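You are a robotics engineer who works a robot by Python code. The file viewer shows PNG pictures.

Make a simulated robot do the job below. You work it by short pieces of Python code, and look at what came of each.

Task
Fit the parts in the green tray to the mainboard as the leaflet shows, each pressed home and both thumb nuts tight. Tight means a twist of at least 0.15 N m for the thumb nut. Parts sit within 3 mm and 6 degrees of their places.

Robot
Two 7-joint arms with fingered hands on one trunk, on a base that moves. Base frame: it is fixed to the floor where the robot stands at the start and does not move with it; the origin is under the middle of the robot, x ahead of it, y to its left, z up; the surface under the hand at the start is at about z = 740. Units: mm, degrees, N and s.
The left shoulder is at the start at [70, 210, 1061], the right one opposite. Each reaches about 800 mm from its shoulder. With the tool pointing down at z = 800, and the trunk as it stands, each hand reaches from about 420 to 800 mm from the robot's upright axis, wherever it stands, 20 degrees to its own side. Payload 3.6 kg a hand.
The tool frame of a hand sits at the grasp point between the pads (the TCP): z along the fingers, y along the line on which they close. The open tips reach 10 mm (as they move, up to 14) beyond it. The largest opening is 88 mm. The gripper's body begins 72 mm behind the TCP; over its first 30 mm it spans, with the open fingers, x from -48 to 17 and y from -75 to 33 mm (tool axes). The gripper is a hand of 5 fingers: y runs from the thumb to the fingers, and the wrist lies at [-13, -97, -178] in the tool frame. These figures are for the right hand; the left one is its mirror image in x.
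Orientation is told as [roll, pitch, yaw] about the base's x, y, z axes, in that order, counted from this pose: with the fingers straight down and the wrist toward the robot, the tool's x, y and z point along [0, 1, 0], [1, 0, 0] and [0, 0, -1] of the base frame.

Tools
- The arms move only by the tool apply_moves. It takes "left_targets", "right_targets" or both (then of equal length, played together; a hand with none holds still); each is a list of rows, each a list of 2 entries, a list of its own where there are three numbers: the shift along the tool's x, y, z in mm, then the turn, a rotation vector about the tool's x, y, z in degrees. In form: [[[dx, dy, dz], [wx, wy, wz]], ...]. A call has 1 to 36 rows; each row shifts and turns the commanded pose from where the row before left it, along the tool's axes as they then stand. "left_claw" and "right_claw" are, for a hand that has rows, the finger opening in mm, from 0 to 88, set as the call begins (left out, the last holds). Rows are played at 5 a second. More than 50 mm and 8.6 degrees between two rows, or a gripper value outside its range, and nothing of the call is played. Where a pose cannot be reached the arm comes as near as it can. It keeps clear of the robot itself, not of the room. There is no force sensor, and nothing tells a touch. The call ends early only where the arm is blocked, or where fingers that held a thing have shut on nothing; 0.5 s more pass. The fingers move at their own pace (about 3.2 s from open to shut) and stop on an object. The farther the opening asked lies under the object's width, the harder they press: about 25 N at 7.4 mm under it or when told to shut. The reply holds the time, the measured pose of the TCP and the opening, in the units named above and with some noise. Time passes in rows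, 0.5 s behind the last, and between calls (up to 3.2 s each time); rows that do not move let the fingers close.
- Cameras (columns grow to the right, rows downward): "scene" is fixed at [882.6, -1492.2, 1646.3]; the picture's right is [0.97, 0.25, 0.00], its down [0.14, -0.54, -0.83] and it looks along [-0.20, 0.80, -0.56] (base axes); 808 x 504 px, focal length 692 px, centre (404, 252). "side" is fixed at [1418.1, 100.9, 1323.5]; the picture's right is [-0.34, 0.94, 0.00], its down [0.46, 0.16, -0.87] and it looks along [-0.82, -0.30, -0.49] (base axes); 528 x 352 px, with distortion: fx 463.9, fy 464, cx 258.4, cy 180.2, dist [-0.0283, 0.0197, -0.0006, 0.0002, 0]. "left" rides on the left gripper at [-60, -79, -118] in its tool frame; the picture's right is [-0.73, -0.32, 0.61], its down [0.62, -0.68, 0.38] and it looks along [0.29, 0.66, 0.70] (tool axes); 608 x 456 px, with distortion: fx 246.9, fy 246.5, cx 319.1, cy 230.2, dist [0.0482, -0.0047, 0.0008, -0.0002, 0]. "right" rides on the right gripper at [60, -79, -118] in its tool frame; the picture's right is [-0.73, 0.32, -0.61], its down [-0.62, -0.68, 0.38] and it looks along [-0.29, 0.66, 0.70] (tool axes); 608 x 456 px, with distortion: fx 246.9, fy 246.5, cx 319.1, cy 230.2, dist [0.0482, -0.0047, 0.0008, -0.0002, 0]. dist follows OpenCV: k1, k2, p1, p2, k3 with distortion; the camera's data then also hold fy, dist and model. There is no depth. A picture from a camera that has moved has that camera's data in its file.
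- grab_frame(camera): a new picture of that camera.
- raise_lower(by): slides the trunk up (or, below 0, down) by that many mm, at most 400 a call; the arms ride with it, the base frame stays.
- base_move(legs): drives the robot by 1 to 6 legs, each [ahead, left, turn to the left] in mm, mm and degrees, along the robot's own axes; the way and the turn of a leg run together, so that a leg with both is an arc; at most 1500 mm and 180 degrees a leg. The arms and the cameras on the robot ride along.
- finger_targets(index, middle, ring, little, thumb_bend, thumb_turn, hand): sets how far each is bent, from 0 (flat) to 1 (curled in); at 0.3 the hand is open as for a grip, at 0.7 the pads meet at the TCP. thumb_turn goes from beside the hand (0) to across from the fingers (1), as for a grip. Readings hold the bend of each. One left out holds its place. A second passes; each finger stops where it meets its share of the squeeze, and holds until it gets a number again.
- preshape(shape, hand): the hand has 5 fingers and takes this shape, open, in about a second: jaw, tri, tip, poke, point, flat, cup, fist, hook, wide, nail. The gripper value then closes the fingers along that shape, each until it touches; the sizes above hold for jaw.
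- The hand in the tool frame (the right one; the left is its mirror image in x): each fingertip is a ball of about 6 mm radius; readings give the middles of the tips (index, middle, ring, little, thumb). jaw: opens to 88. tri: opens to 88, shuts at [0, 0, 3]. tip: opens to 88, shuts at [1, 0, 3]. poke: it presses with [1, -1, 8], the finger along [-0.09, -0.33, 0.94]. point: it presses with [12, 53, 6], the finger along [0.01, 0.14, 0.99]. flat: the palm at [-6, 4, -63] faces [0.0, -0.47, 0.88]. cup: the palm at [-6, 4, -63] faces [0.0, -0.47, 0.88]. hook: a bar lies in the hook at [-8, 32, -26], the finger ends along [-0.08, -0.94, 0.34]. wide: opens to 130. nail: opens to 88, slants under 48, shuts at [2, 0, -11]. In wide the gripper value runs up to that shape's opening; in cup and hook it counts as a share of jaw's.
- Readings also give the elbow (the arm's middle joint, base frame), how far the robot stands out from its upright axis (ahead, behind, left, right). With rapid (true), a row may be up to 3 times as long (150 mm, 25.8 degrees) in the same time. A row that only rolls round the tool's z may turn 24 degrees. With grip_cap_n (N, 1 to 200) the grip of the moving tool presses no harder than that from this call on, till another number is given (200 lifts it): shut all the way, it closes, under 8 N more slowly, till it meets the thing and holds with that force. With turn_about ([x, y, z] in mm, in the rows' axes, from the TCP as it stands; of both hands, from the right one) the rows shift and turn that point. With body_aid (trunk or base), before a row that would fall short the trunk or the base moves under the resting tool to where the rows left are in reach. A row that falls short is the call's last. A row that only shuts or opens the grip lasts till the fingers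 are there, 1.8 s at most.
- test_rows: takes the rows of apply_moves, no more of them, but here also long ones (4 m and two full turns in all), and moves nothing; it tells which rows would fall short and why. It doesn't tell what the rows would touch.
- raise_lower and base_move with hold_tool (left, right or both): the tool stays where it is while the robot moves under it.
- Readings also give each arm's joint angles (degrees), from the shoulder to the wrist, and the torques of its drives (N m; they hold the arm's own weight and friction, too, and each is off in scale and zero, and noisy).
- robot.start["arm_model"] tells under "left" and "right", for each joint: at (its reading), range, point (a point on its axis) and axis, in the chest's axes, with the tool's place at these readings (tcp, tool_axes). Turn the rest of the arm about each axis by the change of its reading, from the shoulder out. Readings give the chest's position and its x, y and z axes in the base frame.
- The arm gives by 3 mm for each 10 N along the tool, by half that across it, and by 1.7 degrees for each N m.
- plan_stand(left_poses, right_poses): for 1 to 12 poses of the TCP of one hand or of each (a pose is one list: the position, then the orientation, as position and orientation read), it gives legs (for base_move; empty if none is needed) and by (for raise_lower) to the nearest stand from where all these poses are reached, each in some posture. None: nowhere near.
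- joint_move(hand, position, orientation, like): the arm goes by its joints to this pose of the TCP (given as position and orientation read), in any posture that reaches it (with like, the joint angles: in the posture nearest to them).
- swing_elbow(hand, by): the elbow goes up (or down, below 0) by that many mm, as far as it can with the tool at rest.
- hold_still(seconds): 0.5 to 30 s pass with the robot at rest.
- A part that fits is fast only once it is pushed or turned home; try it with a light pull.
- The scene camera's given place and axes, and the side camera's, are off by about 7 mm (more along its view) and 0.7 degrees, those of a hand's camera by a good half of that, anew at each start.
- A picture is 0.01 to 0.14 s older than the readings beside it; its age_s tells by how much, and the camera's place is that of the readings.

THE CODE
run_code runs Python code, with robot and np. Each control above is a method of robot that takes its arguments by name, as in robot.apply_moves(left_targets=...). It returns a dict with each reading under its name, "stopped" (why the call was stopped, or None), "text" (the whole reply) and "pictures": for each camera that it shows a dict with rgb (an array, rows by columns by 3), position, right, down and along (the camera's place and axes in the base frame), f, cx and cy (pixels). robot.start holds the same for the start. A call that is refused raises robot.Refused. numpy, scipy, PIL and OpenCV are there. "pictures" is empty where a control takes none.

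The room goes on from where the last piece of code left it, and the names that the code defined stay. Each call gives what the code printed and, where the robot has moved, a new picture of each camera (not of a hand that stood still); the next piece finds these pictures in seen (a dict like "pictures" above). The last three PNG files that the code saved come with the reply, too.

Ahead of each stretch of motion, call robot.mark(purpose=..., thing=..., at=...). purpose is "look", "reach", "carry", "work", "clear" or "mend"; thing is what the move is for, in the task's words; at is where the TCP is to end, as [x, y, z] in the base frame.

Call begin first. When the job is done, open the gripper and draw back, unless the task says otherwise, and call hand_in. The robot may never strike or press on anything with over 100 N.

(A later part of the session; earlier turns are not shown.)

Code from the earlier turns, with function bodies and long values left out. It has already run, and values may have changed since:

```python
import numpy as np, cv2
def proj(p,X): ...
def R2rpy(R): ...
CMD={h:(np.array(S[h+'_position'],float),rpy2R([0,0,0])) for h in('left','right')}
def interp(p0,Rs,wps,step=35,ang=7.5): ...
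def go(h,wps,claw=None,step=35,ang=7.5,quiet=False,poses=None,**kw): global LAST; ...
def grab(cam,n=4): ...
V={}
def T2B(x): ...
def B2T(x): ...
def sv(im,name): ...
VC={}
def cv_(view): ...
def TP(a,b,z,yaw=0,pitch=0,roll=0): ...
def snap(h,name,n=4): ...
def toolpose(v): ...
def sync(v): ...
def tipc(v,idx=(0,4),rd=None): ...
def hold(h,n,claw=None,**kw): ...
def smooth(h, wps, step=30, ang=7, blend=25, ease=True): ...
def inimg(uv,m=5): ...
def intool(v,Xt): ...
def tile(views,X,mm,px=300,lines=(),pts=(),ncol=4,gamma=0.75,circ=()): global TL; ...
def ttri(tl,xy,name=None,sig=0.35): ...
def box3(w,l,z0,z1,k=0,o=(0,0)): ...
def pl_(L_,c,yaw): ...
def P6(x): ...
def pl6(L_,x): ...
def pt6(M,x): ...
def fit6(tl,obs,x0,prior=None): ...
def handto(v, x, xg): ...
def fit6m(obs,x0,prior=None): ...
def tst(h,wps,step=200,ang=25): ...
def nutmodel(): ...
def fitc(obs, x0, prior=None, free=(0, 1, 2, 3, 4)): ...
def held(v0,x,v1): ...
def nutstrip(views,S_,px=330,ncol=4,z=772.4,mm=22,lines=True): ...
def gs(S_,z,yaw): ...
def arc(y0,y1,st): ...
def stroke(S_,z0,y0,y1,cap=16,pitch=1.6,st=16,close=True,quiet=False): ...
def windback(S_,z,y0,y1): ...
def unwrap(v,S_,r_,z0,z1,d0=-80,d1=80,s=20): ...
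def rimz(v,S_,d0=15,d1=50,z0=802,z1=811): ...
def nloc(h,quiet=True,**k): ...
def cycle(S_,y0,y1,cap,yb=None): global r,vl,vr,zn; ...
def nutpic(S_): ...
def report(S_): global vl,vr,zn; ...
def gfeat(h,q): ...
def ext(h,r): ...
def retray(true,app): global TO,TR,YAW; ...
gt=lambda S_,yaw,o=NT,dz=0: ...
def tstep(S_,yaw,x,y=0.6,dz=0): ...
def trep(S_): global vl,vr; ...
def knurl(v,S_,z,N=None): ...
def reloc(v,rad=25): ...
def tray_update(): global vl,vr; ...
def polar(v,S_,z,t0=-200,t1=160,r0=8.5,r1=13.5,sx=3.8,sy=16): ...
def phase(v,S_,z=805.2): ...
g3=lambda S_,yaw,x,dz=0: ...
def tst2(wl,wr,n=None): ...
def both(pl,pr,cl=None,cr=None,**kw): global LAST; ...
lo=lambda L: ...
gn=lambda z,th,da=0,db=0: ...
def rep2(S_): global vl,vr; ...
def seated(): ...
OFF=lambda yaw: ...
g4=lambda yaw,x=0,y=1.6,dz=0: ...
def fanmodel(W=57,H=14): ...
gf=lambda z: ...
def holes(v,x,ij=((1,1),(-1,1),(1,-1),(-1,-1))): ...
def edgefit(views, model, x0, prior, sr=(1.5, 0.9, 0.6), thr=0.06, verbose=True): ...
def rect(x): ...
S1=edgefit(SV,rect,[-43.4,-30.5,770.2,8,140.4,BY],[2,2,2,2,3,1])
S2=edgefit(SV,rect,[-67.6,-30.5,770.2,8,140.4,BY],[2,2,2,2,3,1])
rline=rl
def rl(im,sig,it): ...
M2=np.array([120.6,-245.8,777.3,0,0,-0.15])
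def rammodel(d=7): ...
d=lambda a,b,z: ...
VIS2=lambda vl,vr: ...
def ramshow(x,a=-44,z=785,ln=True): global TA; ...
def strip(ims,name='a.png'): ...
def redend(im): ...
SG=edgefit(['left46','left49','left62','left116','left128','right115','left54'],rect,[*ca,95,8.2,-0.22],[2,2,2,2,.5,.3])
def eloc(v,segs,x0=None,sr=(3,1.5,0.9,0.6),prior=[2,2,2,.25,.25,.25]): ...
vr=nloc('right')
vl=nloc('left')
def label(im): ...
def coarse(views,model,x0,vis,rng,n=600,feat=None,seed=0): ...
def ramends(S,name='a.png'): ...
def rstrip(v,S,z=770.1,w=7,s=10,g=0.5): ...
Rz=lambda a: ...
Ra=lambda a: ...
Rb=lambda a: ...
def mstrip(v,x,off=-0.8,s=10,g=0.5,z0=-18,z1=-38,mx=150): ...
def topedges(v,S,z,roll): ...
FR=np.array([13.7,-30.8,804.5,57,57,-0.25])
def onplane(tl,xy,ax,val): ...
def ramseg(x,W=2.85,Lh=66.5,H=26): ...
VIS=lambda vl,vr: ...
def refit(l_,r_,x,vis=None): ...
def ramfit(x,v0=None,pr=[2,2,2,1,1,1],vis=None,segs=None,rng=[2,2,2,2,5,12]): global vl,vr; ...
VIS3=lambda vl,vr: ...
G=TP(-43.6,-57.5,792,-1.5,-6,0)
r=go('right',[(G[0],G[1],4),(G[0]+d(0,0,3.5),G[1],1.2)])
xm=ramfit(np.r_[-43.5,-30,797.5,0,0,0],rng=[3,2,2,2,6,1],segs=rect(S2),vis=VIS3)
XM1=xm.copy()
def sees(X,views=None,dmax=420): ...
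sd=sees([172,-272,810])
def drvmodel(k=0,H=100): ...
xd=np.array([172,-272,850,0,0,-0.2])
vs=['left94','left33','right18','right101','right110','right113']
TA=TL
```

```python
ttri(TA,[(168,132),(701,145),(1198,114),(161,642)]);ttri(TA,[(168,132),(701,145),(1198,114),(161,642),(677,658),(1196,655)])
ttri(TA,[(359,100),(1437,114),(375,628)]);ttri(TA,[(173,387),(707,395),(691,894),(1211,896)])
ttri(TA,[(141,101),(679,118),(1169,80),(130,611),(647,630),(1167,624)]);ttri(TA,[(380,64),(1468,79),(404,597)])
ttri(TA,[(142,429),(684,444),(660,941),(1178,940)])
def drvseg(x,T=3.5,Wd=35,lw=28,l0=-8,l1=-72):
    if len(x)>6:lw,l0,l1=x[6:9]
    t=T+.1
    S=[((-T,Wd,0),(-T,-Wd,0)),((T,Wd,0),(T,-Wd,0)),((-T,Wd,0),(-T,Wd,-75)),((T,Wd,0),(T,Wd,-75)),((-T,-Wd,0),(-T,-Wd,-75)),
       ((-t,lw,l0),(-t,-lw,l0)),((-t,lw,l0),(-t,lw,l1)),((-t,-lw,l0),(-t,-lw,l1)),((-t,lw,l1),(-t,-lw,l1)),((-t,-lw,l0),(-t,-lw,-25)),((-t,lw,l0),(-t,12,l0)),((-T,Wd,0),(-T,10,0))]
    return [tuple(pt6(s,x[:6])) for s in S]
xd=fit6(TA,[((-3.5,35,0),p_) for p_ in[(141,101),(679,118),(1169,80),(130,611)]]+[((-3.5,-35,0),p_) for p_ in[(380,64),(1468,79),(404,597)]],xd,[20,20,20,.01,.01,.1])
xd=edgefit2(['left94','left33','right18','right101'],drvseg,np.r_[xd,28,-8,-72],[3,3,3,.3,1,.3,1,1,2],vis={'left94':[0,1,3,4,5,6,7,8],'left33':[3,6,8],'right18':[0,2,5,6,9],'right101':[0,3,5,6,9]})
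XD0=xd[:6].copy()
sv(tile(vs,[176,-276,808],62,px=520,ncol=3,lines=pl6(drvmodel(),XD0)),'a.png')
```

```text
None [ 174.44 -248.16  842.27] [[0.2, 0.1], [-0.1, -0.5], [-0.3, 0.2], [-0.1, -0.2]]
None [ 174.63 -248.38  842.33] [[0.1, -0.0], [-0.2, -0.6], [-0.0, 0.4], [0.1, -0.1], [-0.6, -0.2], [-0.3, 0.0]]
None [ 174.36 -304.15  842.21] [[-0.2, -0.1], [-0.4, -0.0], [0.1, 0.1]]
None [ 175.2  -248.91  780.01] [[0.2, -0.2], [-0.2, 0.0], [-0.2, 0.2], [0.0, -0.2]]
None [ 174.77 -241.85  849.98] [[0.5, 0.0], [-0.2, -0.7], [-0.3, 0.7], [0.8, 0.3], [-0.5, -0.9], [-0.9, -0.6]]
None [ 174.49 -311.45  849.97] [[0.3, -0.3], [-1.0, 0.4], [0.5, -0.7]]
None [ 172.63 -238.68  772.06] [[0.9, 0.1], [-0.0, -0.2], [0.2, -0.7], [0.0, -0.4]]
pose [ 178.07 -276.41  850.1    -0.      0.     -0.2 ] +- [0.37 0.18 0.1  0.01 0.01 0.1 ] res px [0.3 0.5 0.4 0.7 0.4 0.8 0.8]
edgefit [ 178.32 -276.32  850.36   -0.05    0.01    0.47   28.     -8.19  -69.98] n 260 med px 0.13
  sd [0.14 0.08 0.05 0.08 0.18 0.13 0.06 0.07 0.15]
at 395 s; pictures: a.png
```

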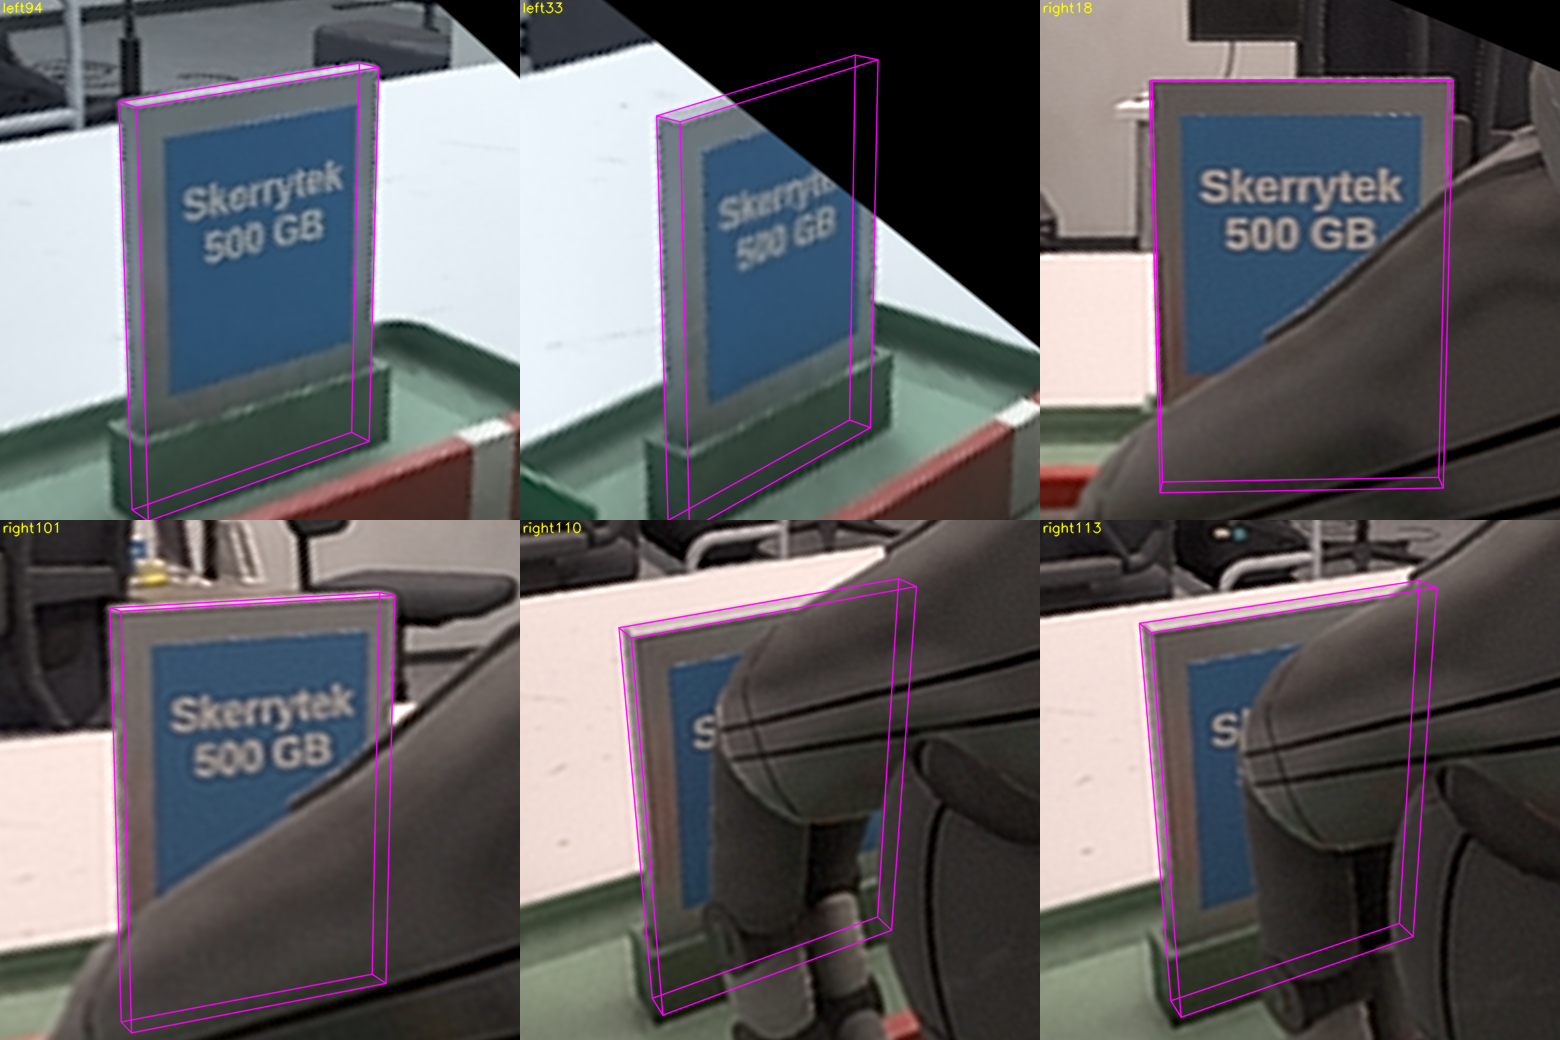

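```python
def syncloaded(v):
    pass
W=[TP(-44,-57.5,812,-1.5,-6),TP(-28,-85,830,-1,-6),TP(92,-243,815,-0.15,-5),TP(112,-246.3,800,-0.15,-5)]
H=TP(120.4,-246.3,792,-0.15,-5)
tst('right',W+[H,TP(120.4,-246.3,774,-0.15,-5)])
robot.mark(purpose='clear',thing='first memory module',at=[float(x) for x in W[0][0]])
p,R=CMD['right']
r=go('right',None,poses=[(p+d(0,0,-1.5),R),(p+d(0,0,-1.0),R),(p+d(0,0,2),R),(p+d(0,0,8),R),W[0]],claw=14,quiet=True)
robot.mark(purpose='reach',thing='second memory module',at=[float(x) for x in H[0]])
ps=smooth('right',W[1:],step=28,blend=20);ps+=interp(*ps[-1],[H],step=4)
r=go('right',None,poses=ps)
vr=nloc('right');vl=nloc('left')
VR1=[0,1,2,4,6,10,11,12,13,16,17,19,20,21,22]
xa=coarse([vr],ramseg,M2,{vr:VR1},[3,3,1,.1,.1,.5],n=200)
xa=edgefit2([vr],ramseg,xa,[2,2,1,.2,.3,.5],vis={vr:VR1},sr=(1,0.7))
sv(tile([vr],[130,-246,780],75,px=900,lines=pl6(rammodel(5),M2)+pl6(drvmodel(),XD0),circ=tipc(vr,(0,1,4))),'a.png')
xm=edgefit2([vl],ramseg,XM1,[2,2,1,.2,.3,.5],vis={vl:VIS3(vl,'r')[vl]},sr=(1,0.7))
```

```text
6 rows: every row is in reach
t 399.9 stopped None
right pos [600.6, -234.9, 792.9] ori [-0.1, -4.8, -18.9] gap 15.2 | cmd [ 600.3 -235.5  792. ] [  0.   -5.  -18.7]
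   q [104.2, 27.0, -126.0, 106.2, 45.1, -56.9, 102.0] tau [13.54, 0.19, 4.76, -0.79, -0.37, 0.07, -0.06]
   tips [[7.7, 13.0, 3.5], [-7.2, 13.9, 3.8], [-21.4, -6.5, -46.5], [-29.9, -7.4, -51.0], [-0.6, -14.5, 3.4]]
few specks 0 | tool [ 120.1  -246.2   792.88] cmd- [ 0.3  -0.1  -0.88]
left154 pnp n 21 rms px 0.11 | tool [ 36.99 109.38 850.36] cmd- [ 0.62  0.4  -0.33]
coarse -4.62 [ 121.61 -246.27  776.78    0.02    0.01   -0.02]
edgefit [ 121.97 -246.5   776.44    0.18    0.76    0.12] n 112 med px 0.18
  sd [0.17 0.07 0.25 0.21 0.2  0.14]
edgefit [-44.15 -31.31 796.98   0.71  -1.83  -0.03] n 49 med px 0.17
  sd [0.07 0.52 0.53 0.17 0.38 0.07]
at 400 s; pictures: scene, right, side, a.png
```

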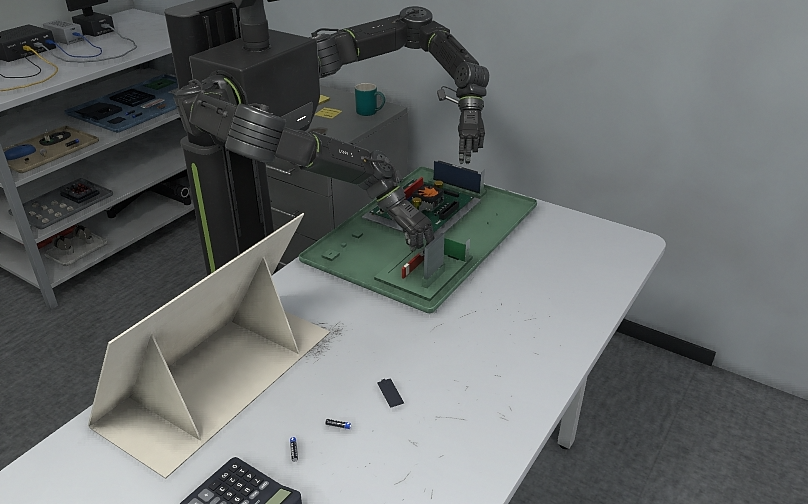

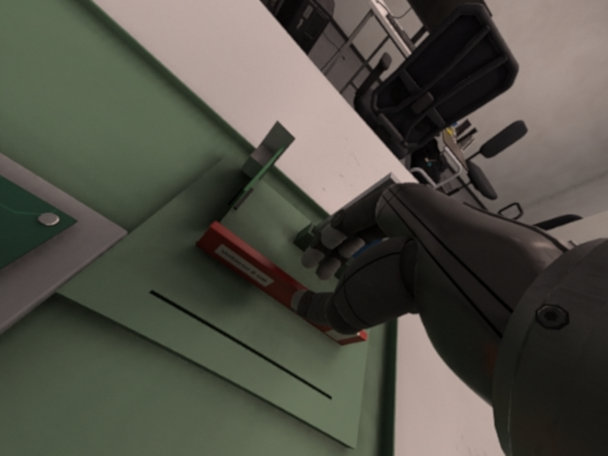

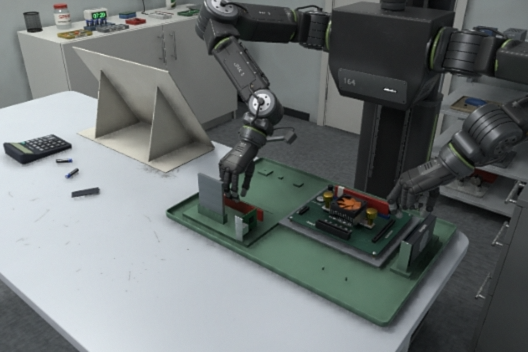

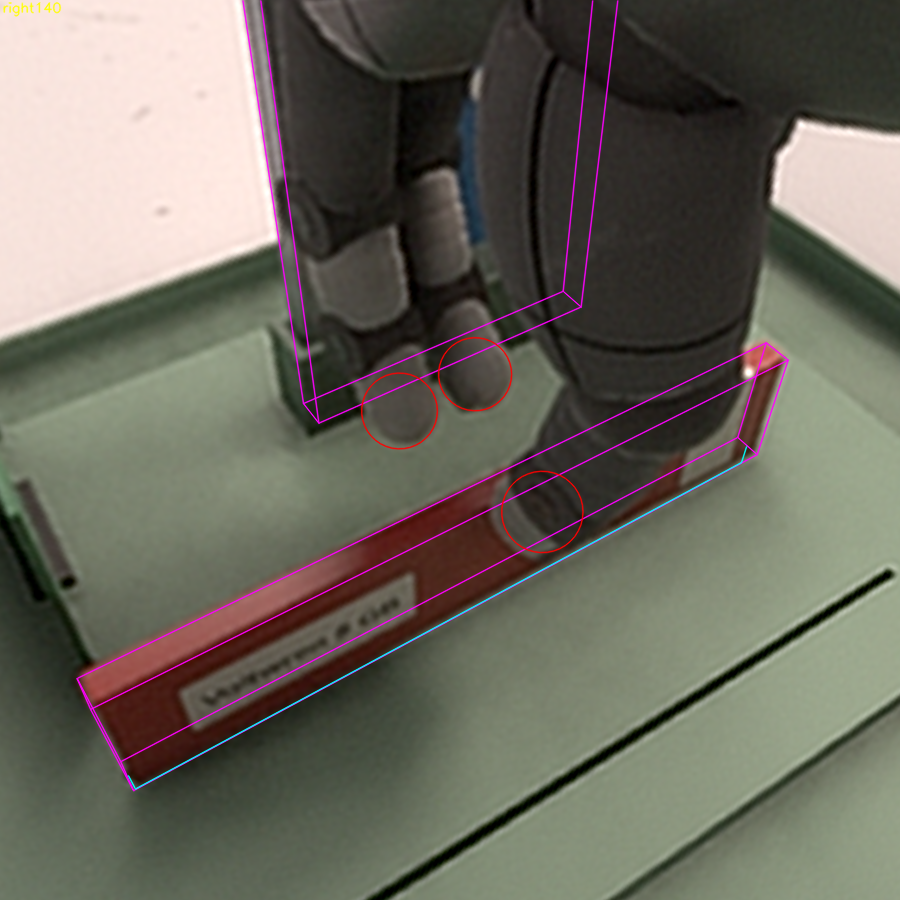

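```python
sync(vr)
G=TP(121.2,-246.6,774.5,-0.15,-5)
robot.mark(purpose='reach',thing='second memory module',at=[float(x) for x in G[0]])
r=go('right',[G],step=5);print(ext('right',r))
r=hold('right',3,claw=0,grip_cap_n=20);print(ext('right',r))
vg=nloc('right');print(label(V[vg]['raw']))
robot.mark(purpose='carry',thing='second memory module',at=[float(x) for x in T2B([S2[0],S2[1],795])])
r=go('right',[(G[0]+d(0,0,9),G[1],3),(G[0]+d(0,0,17),G[1],4)]);print(ext('right',r))
vr=nloc('right');print(label(V[vr]['raw']))
xa=coarse([vr],ramseg,np.array([121.2,-246.6,794,0,0,0]),{vr:VR1},[2,3,2,2,4,6],n=300)
xa=edgefit2([vr],ramseg,xa,[1,2,1,1,2,2],vis={vr:VR1},sr=(1,0.7));print(intool(vr,xa[:3]))
sv(tile([vr],[121,-246,780],75,px=900,lines=pl6(rammodel(5),xa)),'a.png')
```

```text
t 401.0 stopped None
right pos [600.9, -236.5, 774.7] ori [0.0, -4.8, -18.9] gap 15.2 | cmd [ 601.  -236.   774.5] [  0.   -5.  -18.7]
   q [100.0, 27.6, -123.8, 104.8, 42.2, -57.9, 101.3] tau [13.77, 0.95, 4.98, -0.05, -0.37, -0.08, -0.07]
   tips [[7.7, 13.0, 3.5], [-7.2, 13.9, 3.8], [-21.4, -6.5, -46.5], [-29.9, -7.4, -51.0], [-0.6, -14.5, 3.4]]
[ 1.02  0.   -1.78 -0.    0.   -0.03]
t 402.7 stopped None
right pos [600.5, -236.7, 774.8] ori [0.0, -4.8, -18.9] gap 0.4 | cmd [ 601.  -236.   774.5] [  0.   -5.  -18.7]
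   q [99.9, 27.7, -123.8, 104.8, 42.2, -57.9, 101.3] tau [14.5, 0.16, 5.29, -0.42, -0.5, 0.21, 0.0]
   tips [[8.9, 6.6, 2.8], [-4.9, 6.2, 3.1], [-20.9, -6.3, -52.3], [-29.6, -6.4, -56.6], [2.2, -6.5, 2.1]]
[-0.78 -1.62 -1.12 -0.    0.   -0.01]
few specks 0 | tool [ 120.73 -247.85  774.57] cmd- [ 0.47  1.25 -0.07]
(895, 254.93, 252.97, 35.4)
t 404.2 stopped None
right pos [601.8, -236.4, 791.1] ori [0.0, -4.8, -18.9] gap 0.4 | cmd [ 601.  -236.   791.5] [  0.   -5.  -18.7]
   q [101.8, 28.4, -122.8, 105.8, 44.4, -58.6, 99.6] tau [14.65, 1.08, 5.05, -0.28, -0.28, 0.0, -0.07]
   tips [[8.9, 6.6, 2.8], [-4.9, 6.2, 3.1], [-20.8, -4.6, -54.2], [-31.0, -6.0, -57.6], [2.2, -6.5, 2.1]]
[ 1.33  0.26 -2.47 -0.   -0.   -0.02]
few specks 0 | tool [ 121.99 -247.15  791.24] cmd- [-0.79  0.55  0.26]
(893, 254.41, 253.76, 34.0)
coarse -4.71 [ 122.82 -245.58  795.07    1.26    0.63    2.68]
edgefit [ 123.18 -246.14  794.47    1.83    1.34    2.97] n 107 med px 0.18
  sd [0.17 0.08 0.22 0.19 0.23 0.13]
[ 1.02  1.45 -3.12]
at 404 s; pictures: scene, right, side, a.png
```

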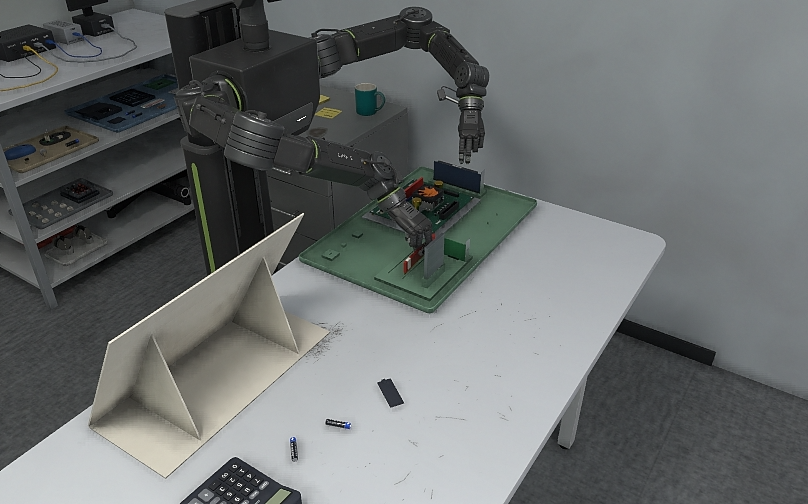

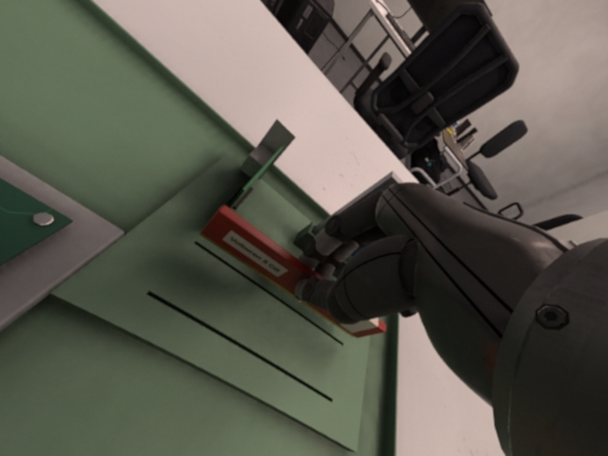

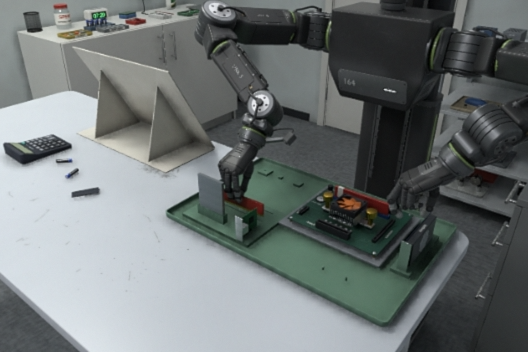

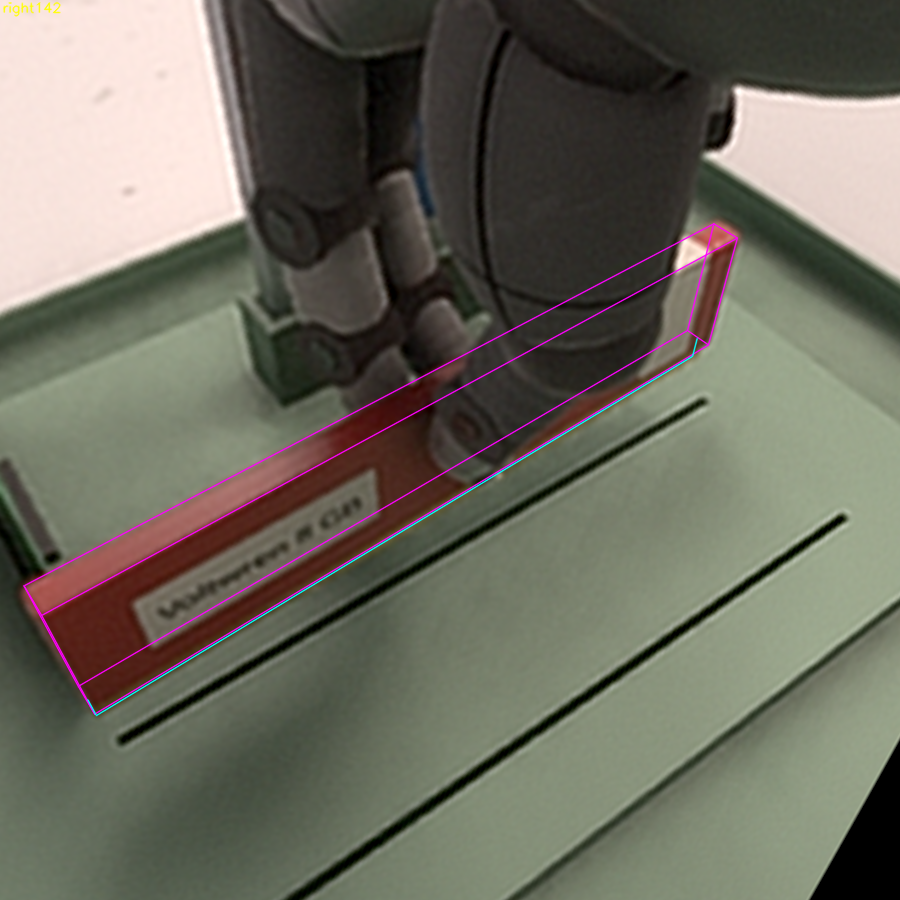

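```python
def toolview(vs_,vt,x0,y0=-35,y1=55,z0=-45,z1=20,s=8,g=0.5):
    # picture of view vs_ put on the plane x=x0 of the tool seen in vt
    c=cv_(vs_);p,R=toolpose(vt);yy,zz=np.meshgrid(np.arange(y0,y1,1/s),np.arange(z0,z1,1/s));X=p+np.c_[0*yy.ravel()+x0,yy.ravel(),zz.ravel()]@R.T;uv=proj(c,X).reshape(*yy.shape,2).astype(np.float32)
    im=cv2.remap(V[vs_]['rgbf'].astype(np.float32),uv[...,0],uv[...,1],cv2.INTER_CUBIC);im=(255*(im.clip(0,140)/140)**g).astype(np.uint8)
    for y in range(-30,55,10):im[::4,int((y-y0)*s)]=(255,255,0);cv2.putText(im,str(y),(int((y-y0)*s),12),0,0.4,(255,255,0))
    for z in range(-40,20,10):im[int((z-z0)*s),::4]=(255,255,0);cv2.putText(im,str(z),(0,int((z-z0)*s)),0,0.4,(255,255,0))
    t=V[vt]['rd'][V[vt]['cam']+'_fingertips'][1];cv2.circle(im,(int((t[1]-y0)*s),int((t[2]-z0)*s)),int(5.3*s),(255,0,0),1)
    return im
sv(np.vstack([np.hstack([toolview('left147','right133',-12),toolview('left148','right134',-9)]),np.hstack([toolview('left149','right135',-10),toolview('left151','right137',-8.5)]),np.hstack([toolview('left135','right121',-9),toolview('left132','right118',-9.5)])]),'a.png')
```

```text
at 404 s; pictures: a.png
```

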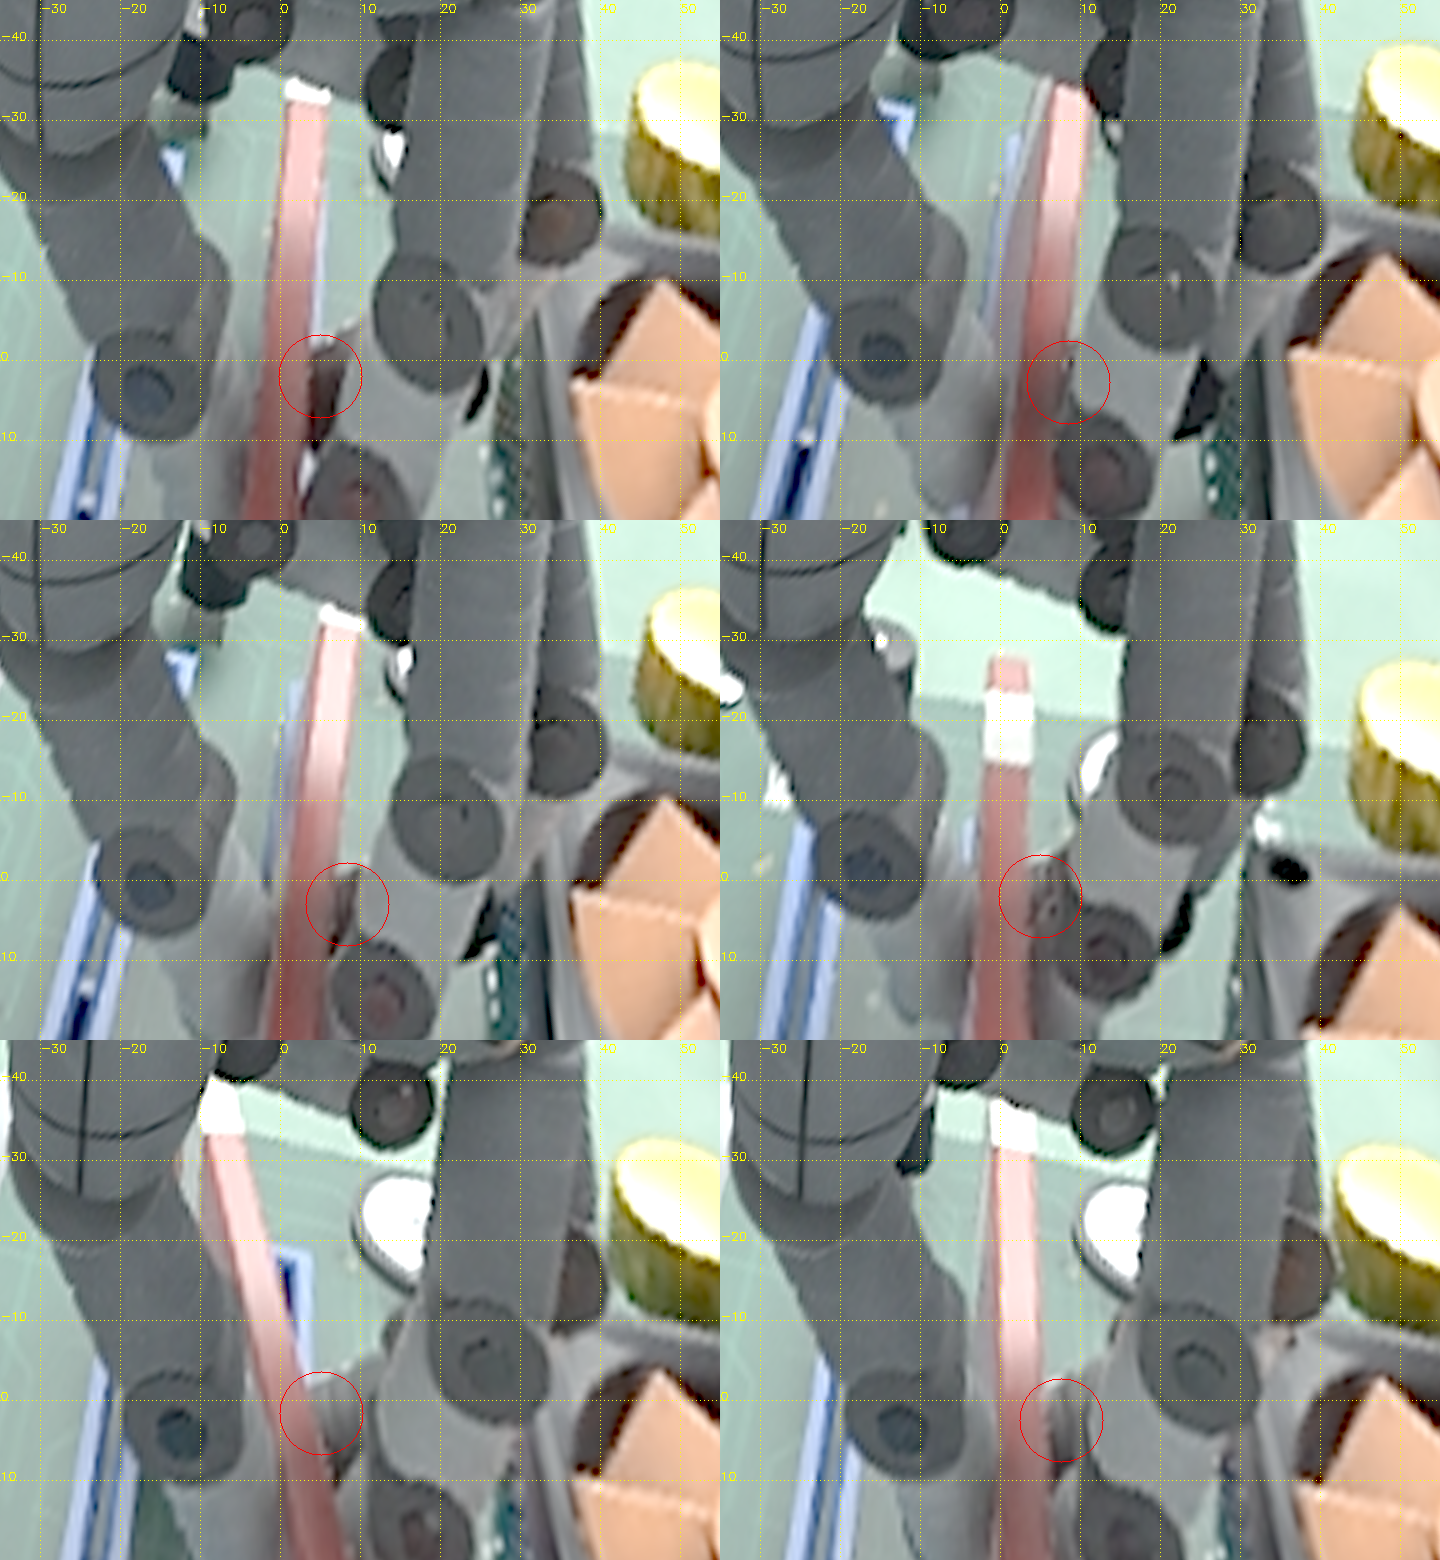

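```python
x2=np.array([122.7,-246.1,794.7,1.2,0.7,2.4]);v0=vr
def atbot(S,z,roll=0,pitch=0,da=0,db=0,yaw=None,Hh=33):
    # pose of the part whose bottom edge is centred on the slot, top at z
    x=np.array([0,0,z,roll,pitch,S[5] if yaw is None else yaw],float);B=pt6([0,0,-Hh],x);x[:2]=np.array([S[0]+da,S[1]+db])-B[:2];return x
G=handto(v0,x2,atbot(S2,807,0,-4));print(B2T(G[0]),R2rpy(G[1]))
sync(vr)
W=[TP(108,-246,812,-0.15,-5),(T2B([-58,-200,833]),G[1]),(G[0]+d(-2,-25,28),G[1]),(G[0]+d(-1,0,14),G[1])]
tst('right',W+[G,(G[0]+d(0,0,-25),Rb(-10)@G[1])])
ps=smooth('right',W,step=26,blend=20);ps+=interp(*ps[-1],[G],step=3.5)
r=go('right',None,poses=ps);print(ext('right',r))
vr=nloc('right');vl=nloc('left');print(label(V[vr]['raw']))
xp=held(v0,x2,vr);print(xp.round(2))
L=pl6(rammodel(5),xp)+[rline(SG,2),rline(S2,2)]
sv(tile([vl,vr],[*S2[:2],788],82,px=750,ncol=2,lines=L),'a.png')
```

```text
[-70.26 -31.3  803.51] [ -0.97  -9.55 -21.44]
6 rows: right hand would fall short: row 6 (row 6: the arm would meet the robot's body; short by 24.0 mm and 10.0 degrees; the last pose is in reach with the trunk moved by -200.0 mm; with body_aid the robot looks for a place from which the rows are in reach)
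t 408.7 stopped None
right pos [485.7, 29.1, 806.5] ori [-1.0, -9.9, -21.0] gap 1.2 | cmd [487.8  28.9 803.5] [ -1.   -9.5 -21.4]
   q [114.2, -21.3, -120.0, 110.7, 64.2, -80.5, 141.2] tau [8.01, 4.1, 2.12, -0.78, 0.13, -0.01, -0.15]
   tips [[2.6, 5.8, 2.8], [-7.4, 4.3, 1.8], [-21.6, -3.8, -54.9], [-30.9, -4.8, -59.0], [3.2, -6.5, 1.7]]
[-0.46 -0.37  5.24  0.   -0.   -0.08]
few specks 1 | tool [-72.68 -31.93 806.07] cmd- [ 2.42  0.63 -2.56]
left155 pnp n 20 rms px 0.15 | tool [ 36.47 109.49 850.63] cmd- [ 1.14  0.3  -0.6 ]
(874, 272.48, 235.28, 59.7)
[-72.23 -30.85 809.56   0.01  -4.26   0.25]
at 409 s; pictures: scene, right, side, a.png
```

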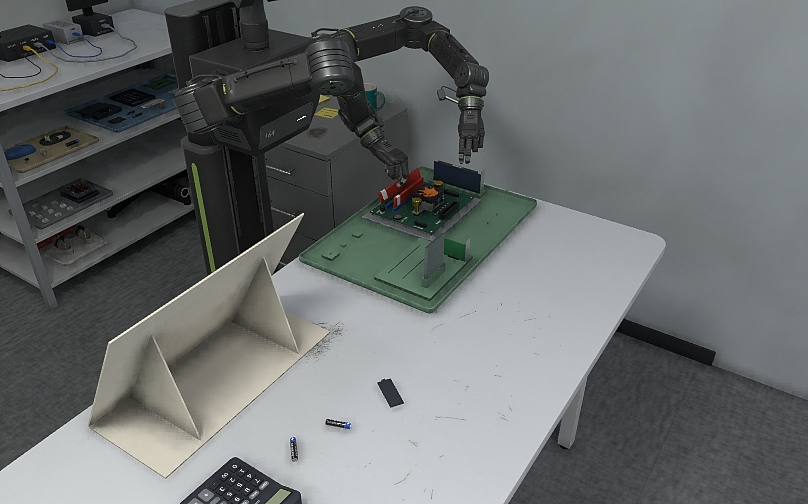

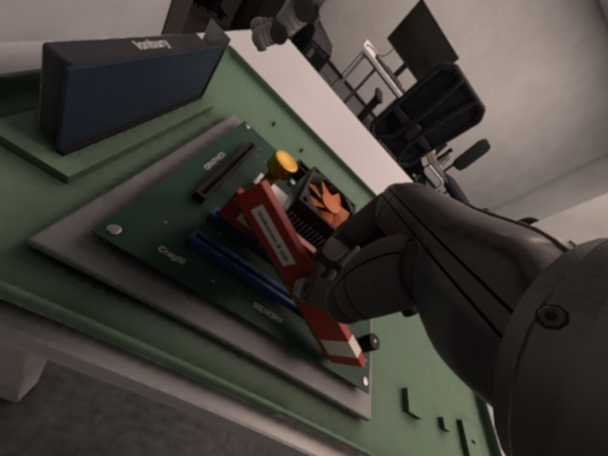

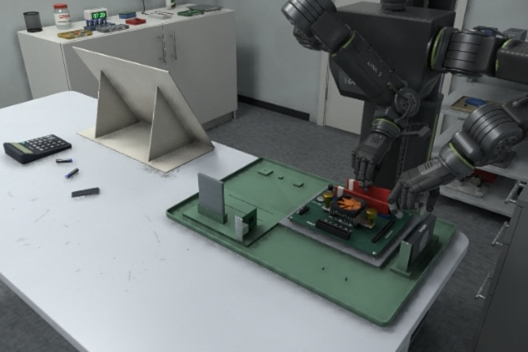

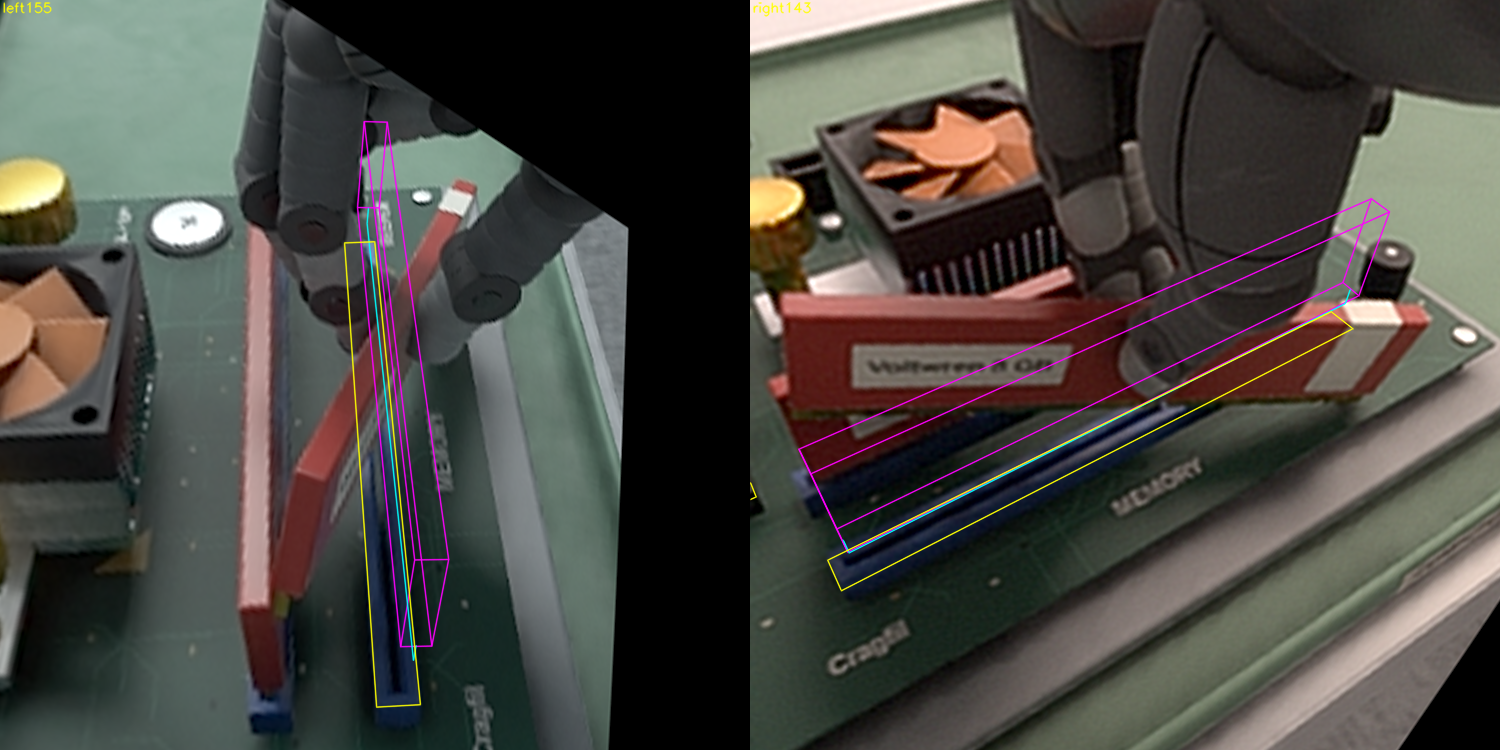

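```python
SEG2=lambda:rect(SG)+[(pt6([x,69.9,0],[*S2[:3],0,0,S2[5]]),pt6([x2_,y,0],[*S2[:3],0,0,S2[5]])) for x,x2_,y in[(-4.12,-4.12,0),(4.12,-4.12,69.9)]]+[rect(FR)[k] for k in range(4)]
print(FR,[np.round(s,1).tolist() for s in rect(FR)])
FR=edgefit(['left154','right136','right139','left128'],rect,FR,[1,1,1,1,1,.3])
VC[vr]=np.zeros(6);eloc(vr,SEG2(),sr=(2,1.2,0.8,0.6))
xm=coarse([vl,vr],ramseg,np.array([-72,-31,810,12,-3,-20.]),{vl:[0,2,2,3,5,8,11,14,15,16],vr:VR1},[3,3,3,5,6,4],n=1200)
xm=refit(vl,vr,xm,lambda l,r:{l:[0,2,2,3,5,8,11,14,15,16],r:VR1})
print(intool(vr,xm[:3]),pt6([[0,66.5,-33],[0,-66.5,-33]],xm))
L=pl6(rammodel(7),xm)+[rline(SG,2),rline(S2,2),rline(FR,2)]+pl6(box3(5.7,133,-26,0,2),XM1)
sv(tile([vl,vr],[*S2[:2],788],82,px=750,ncol=2,lines=L),'a.png')
snap('side','sd',8);snap('scene','sc',8)
sv(tile(['sd','sc'],[-60,-32,795],90,px=750,ncol=2,gamma=0.6),'b.png')
```

```text
[ 13.7  -30.8  804.5   57.    57.    -0.25] [[[-14.7, -2.2, 804.5], [-14.9, -59.2, 804.5]], [[-14.9, -59.2, 804.5], [42.1, -59.4, 804.5]], [[42.1, -59.4, 804.5], [42.3, -2.4, 804.5]], [[42.3, -2.4, 804.5], [-14.7, -2.2, 804.5]]]
edgefit [ 12.59 -30.48 804.37  55.67  56.99  -0.73] n 199 med px 0.29
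edgefit [ 0.99  0.08 -0.84 -0.29 -0.49 -0.2 ] n 100 med px 0.21
  sd [0.45 0.48 0.24 0.14 0.12 0.1 ]
right143 tool [-74.04 -31.97 806.11] cmd- [ 3.78  0.66 -2.6 ]
coarse -7.73 [-73.71 -32.64 808.86  13.5   -6.91 -20.39]
right143 [-73.82 -32.79 808.94  13.85  -6.27 -20.17   2.64  66.48  26.25] red bottom ends [[-48.46, 33.31, 799.67], [-89.71, -89.1, 768.02]]
[-0.85  0.71 -2.74] [[-47.18  34.63 792.91]
 [-88.44 -87.78 761.27]]
at 409 s; pictures: a.png, b.png
```

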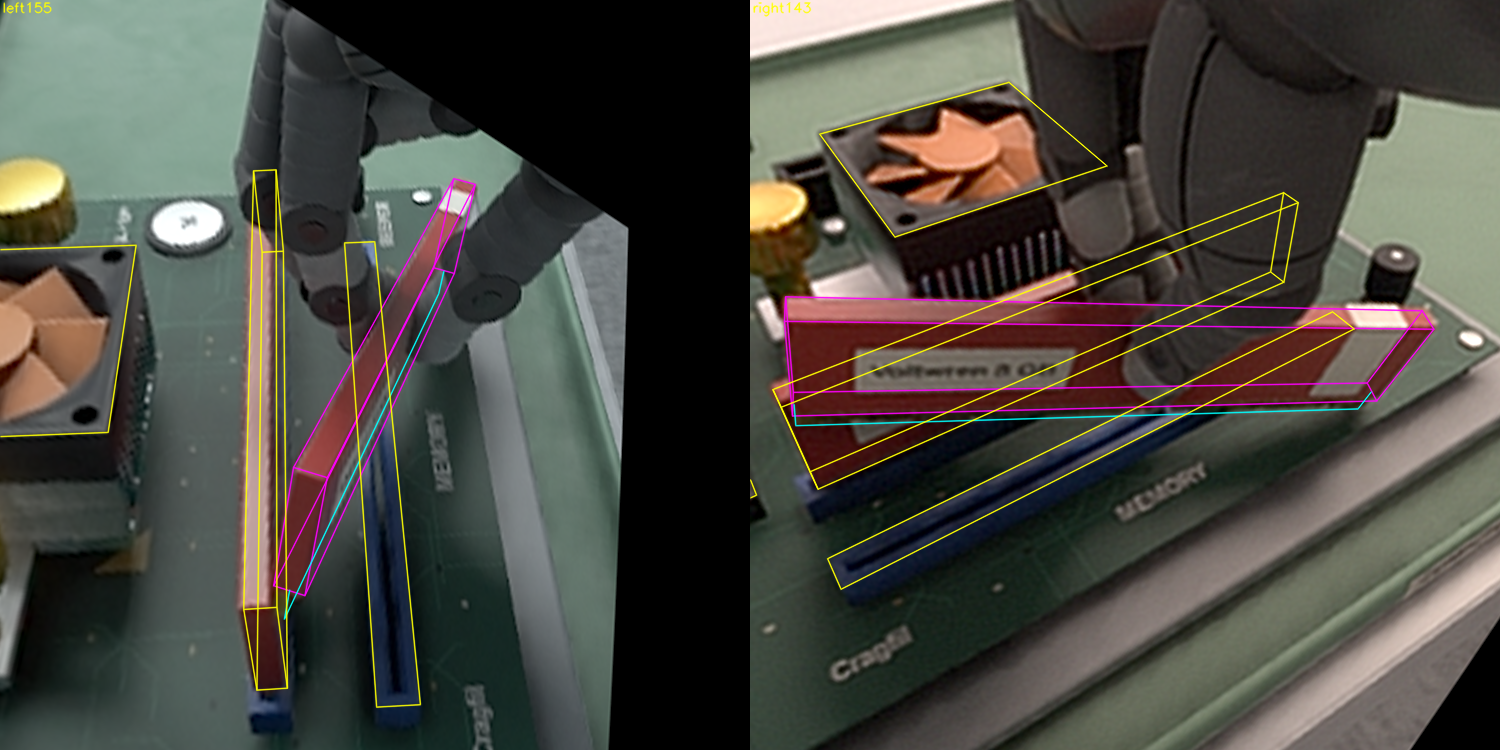

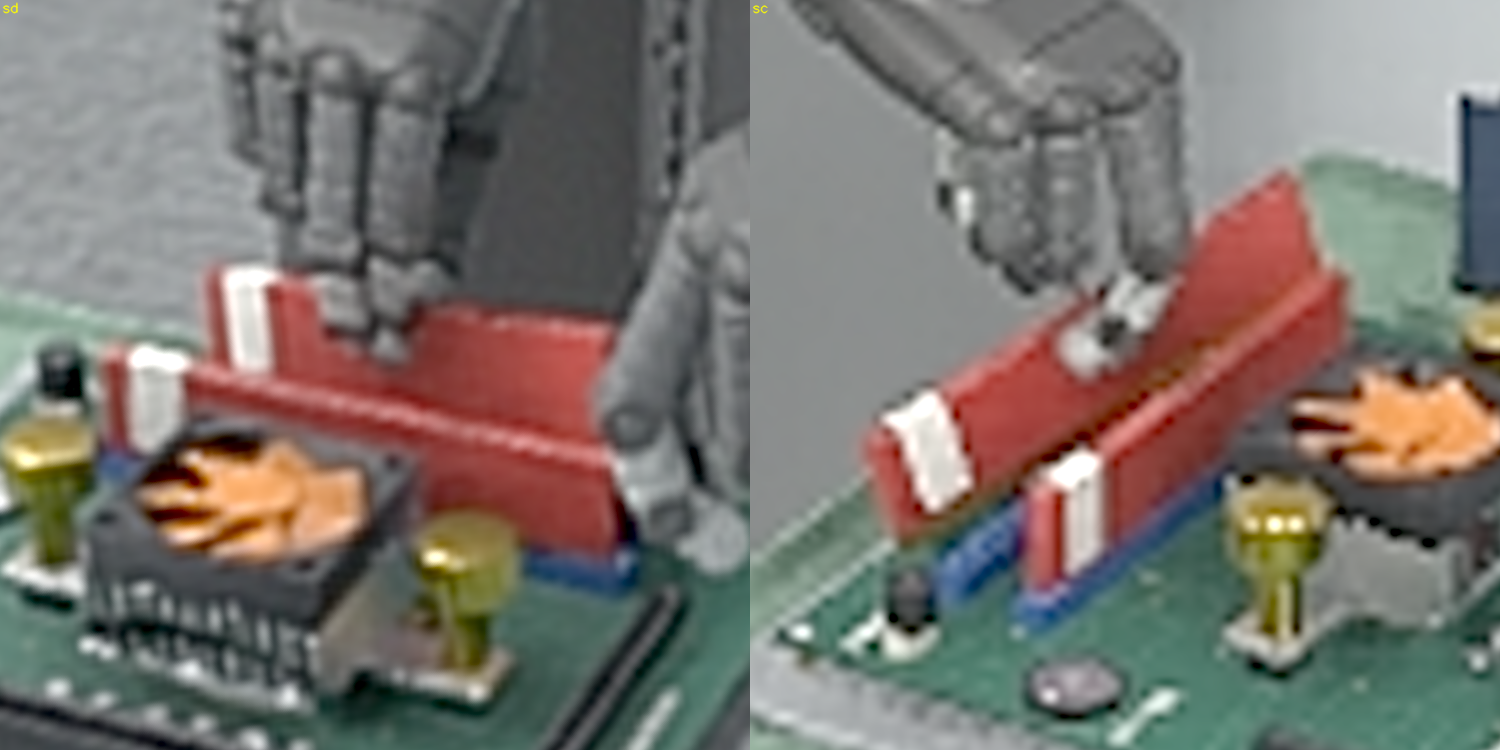

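```python
FR=np.array([13.2,-30.6,804.4,56.6,57,-0.5])
v0=vr;p,R=CMD['right']
G=handto(v0,xm,atbot(S2,800,0,-3));print(B2T(G[0]),R2rpy(G[1]))
tst('right',[G,(G[0]+d(0,0,-15),G[1])])
G1=handto(v0,xm,[-73,-32,816,11,-6,-18]);G2=handto(v0,xm,[-72,-31,818,6,-5,-10])
# commands run 3.8 mm ahead of the seen pose here
off=d(2.5,0.6,0)
G1=(G1[0]+off,G1[1]);G2=(G2[0]+off,G2[1])
tst('right',[G1,G2])
robot.mark(purpose='mend',thing='second memory module',at=[float(x) for x in G2[0]])
r=go('right',[G1,G2],step=3,ang=3,grip_cap_n=8);print(ext('right',r))
ims=[]
for i in range(3):
    g=grab('right',3);ims.append(g['rgbf']);print(r['t'],label(g['rgbf']),r['right_finger_gap'],[r['right_fingertips'][k] for k in (0,1,4)])
    if i<2: r=robot.hold_still(seconds=1.0)
LAST=r;strip(ims)
```

```text
[-69.87 -30.21 797.12] [-13.06  -1.87  -0.82]
2 rows: every row is in reach
2 rows: every row is in reach
t 410.8 stopped None
right pos [486.4, 30.1, 813.5] ori [-8.1, -6.0, -10.6] gap 1.9 | cmd [488.5  30.1 815.1] [ -8.   -5.6 -10.5]
   q [111.4, -17.2, -116.2, 110.1, 63.6, -81.2, 123.7] tau [9.95, 4.26, 4.12, -1.14, -0.36, -0.36, -0.06]
   tips [[8.3, 6.4, 3.4], [-6.8, 7.3, 4.3], [-21.6, -3.8, -54.9], [-30.9, -4.8, -59.0], [0.0, -6.8, 1.4]]
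[ 0.33 -0.76 -0.93  0.   -0.   -0.05]
410.8 (913, 255.62, 256.09, 33.2) 1.9 [[8.3, 6.4, 3.4], [-6.8, 7.3, 4.3], [0.0, -6.8, 1.4]]
411.8 (913, 255.89, 255.39, 33.9) 1.9 [[7.6, 6.7, 3.8], [-6.8, 7.3, 4.3], [-0.6, -8.7, 2.1]]
412.8 (876, 255.93, 254.88, 34.6) 2.7 [[8.5, 6.1, 2.8], [-6.8, 6.4, 3.1], [-0.6, -8.7, 2.1]]
at 413 s; pictures: scene, right, side, a.png
```

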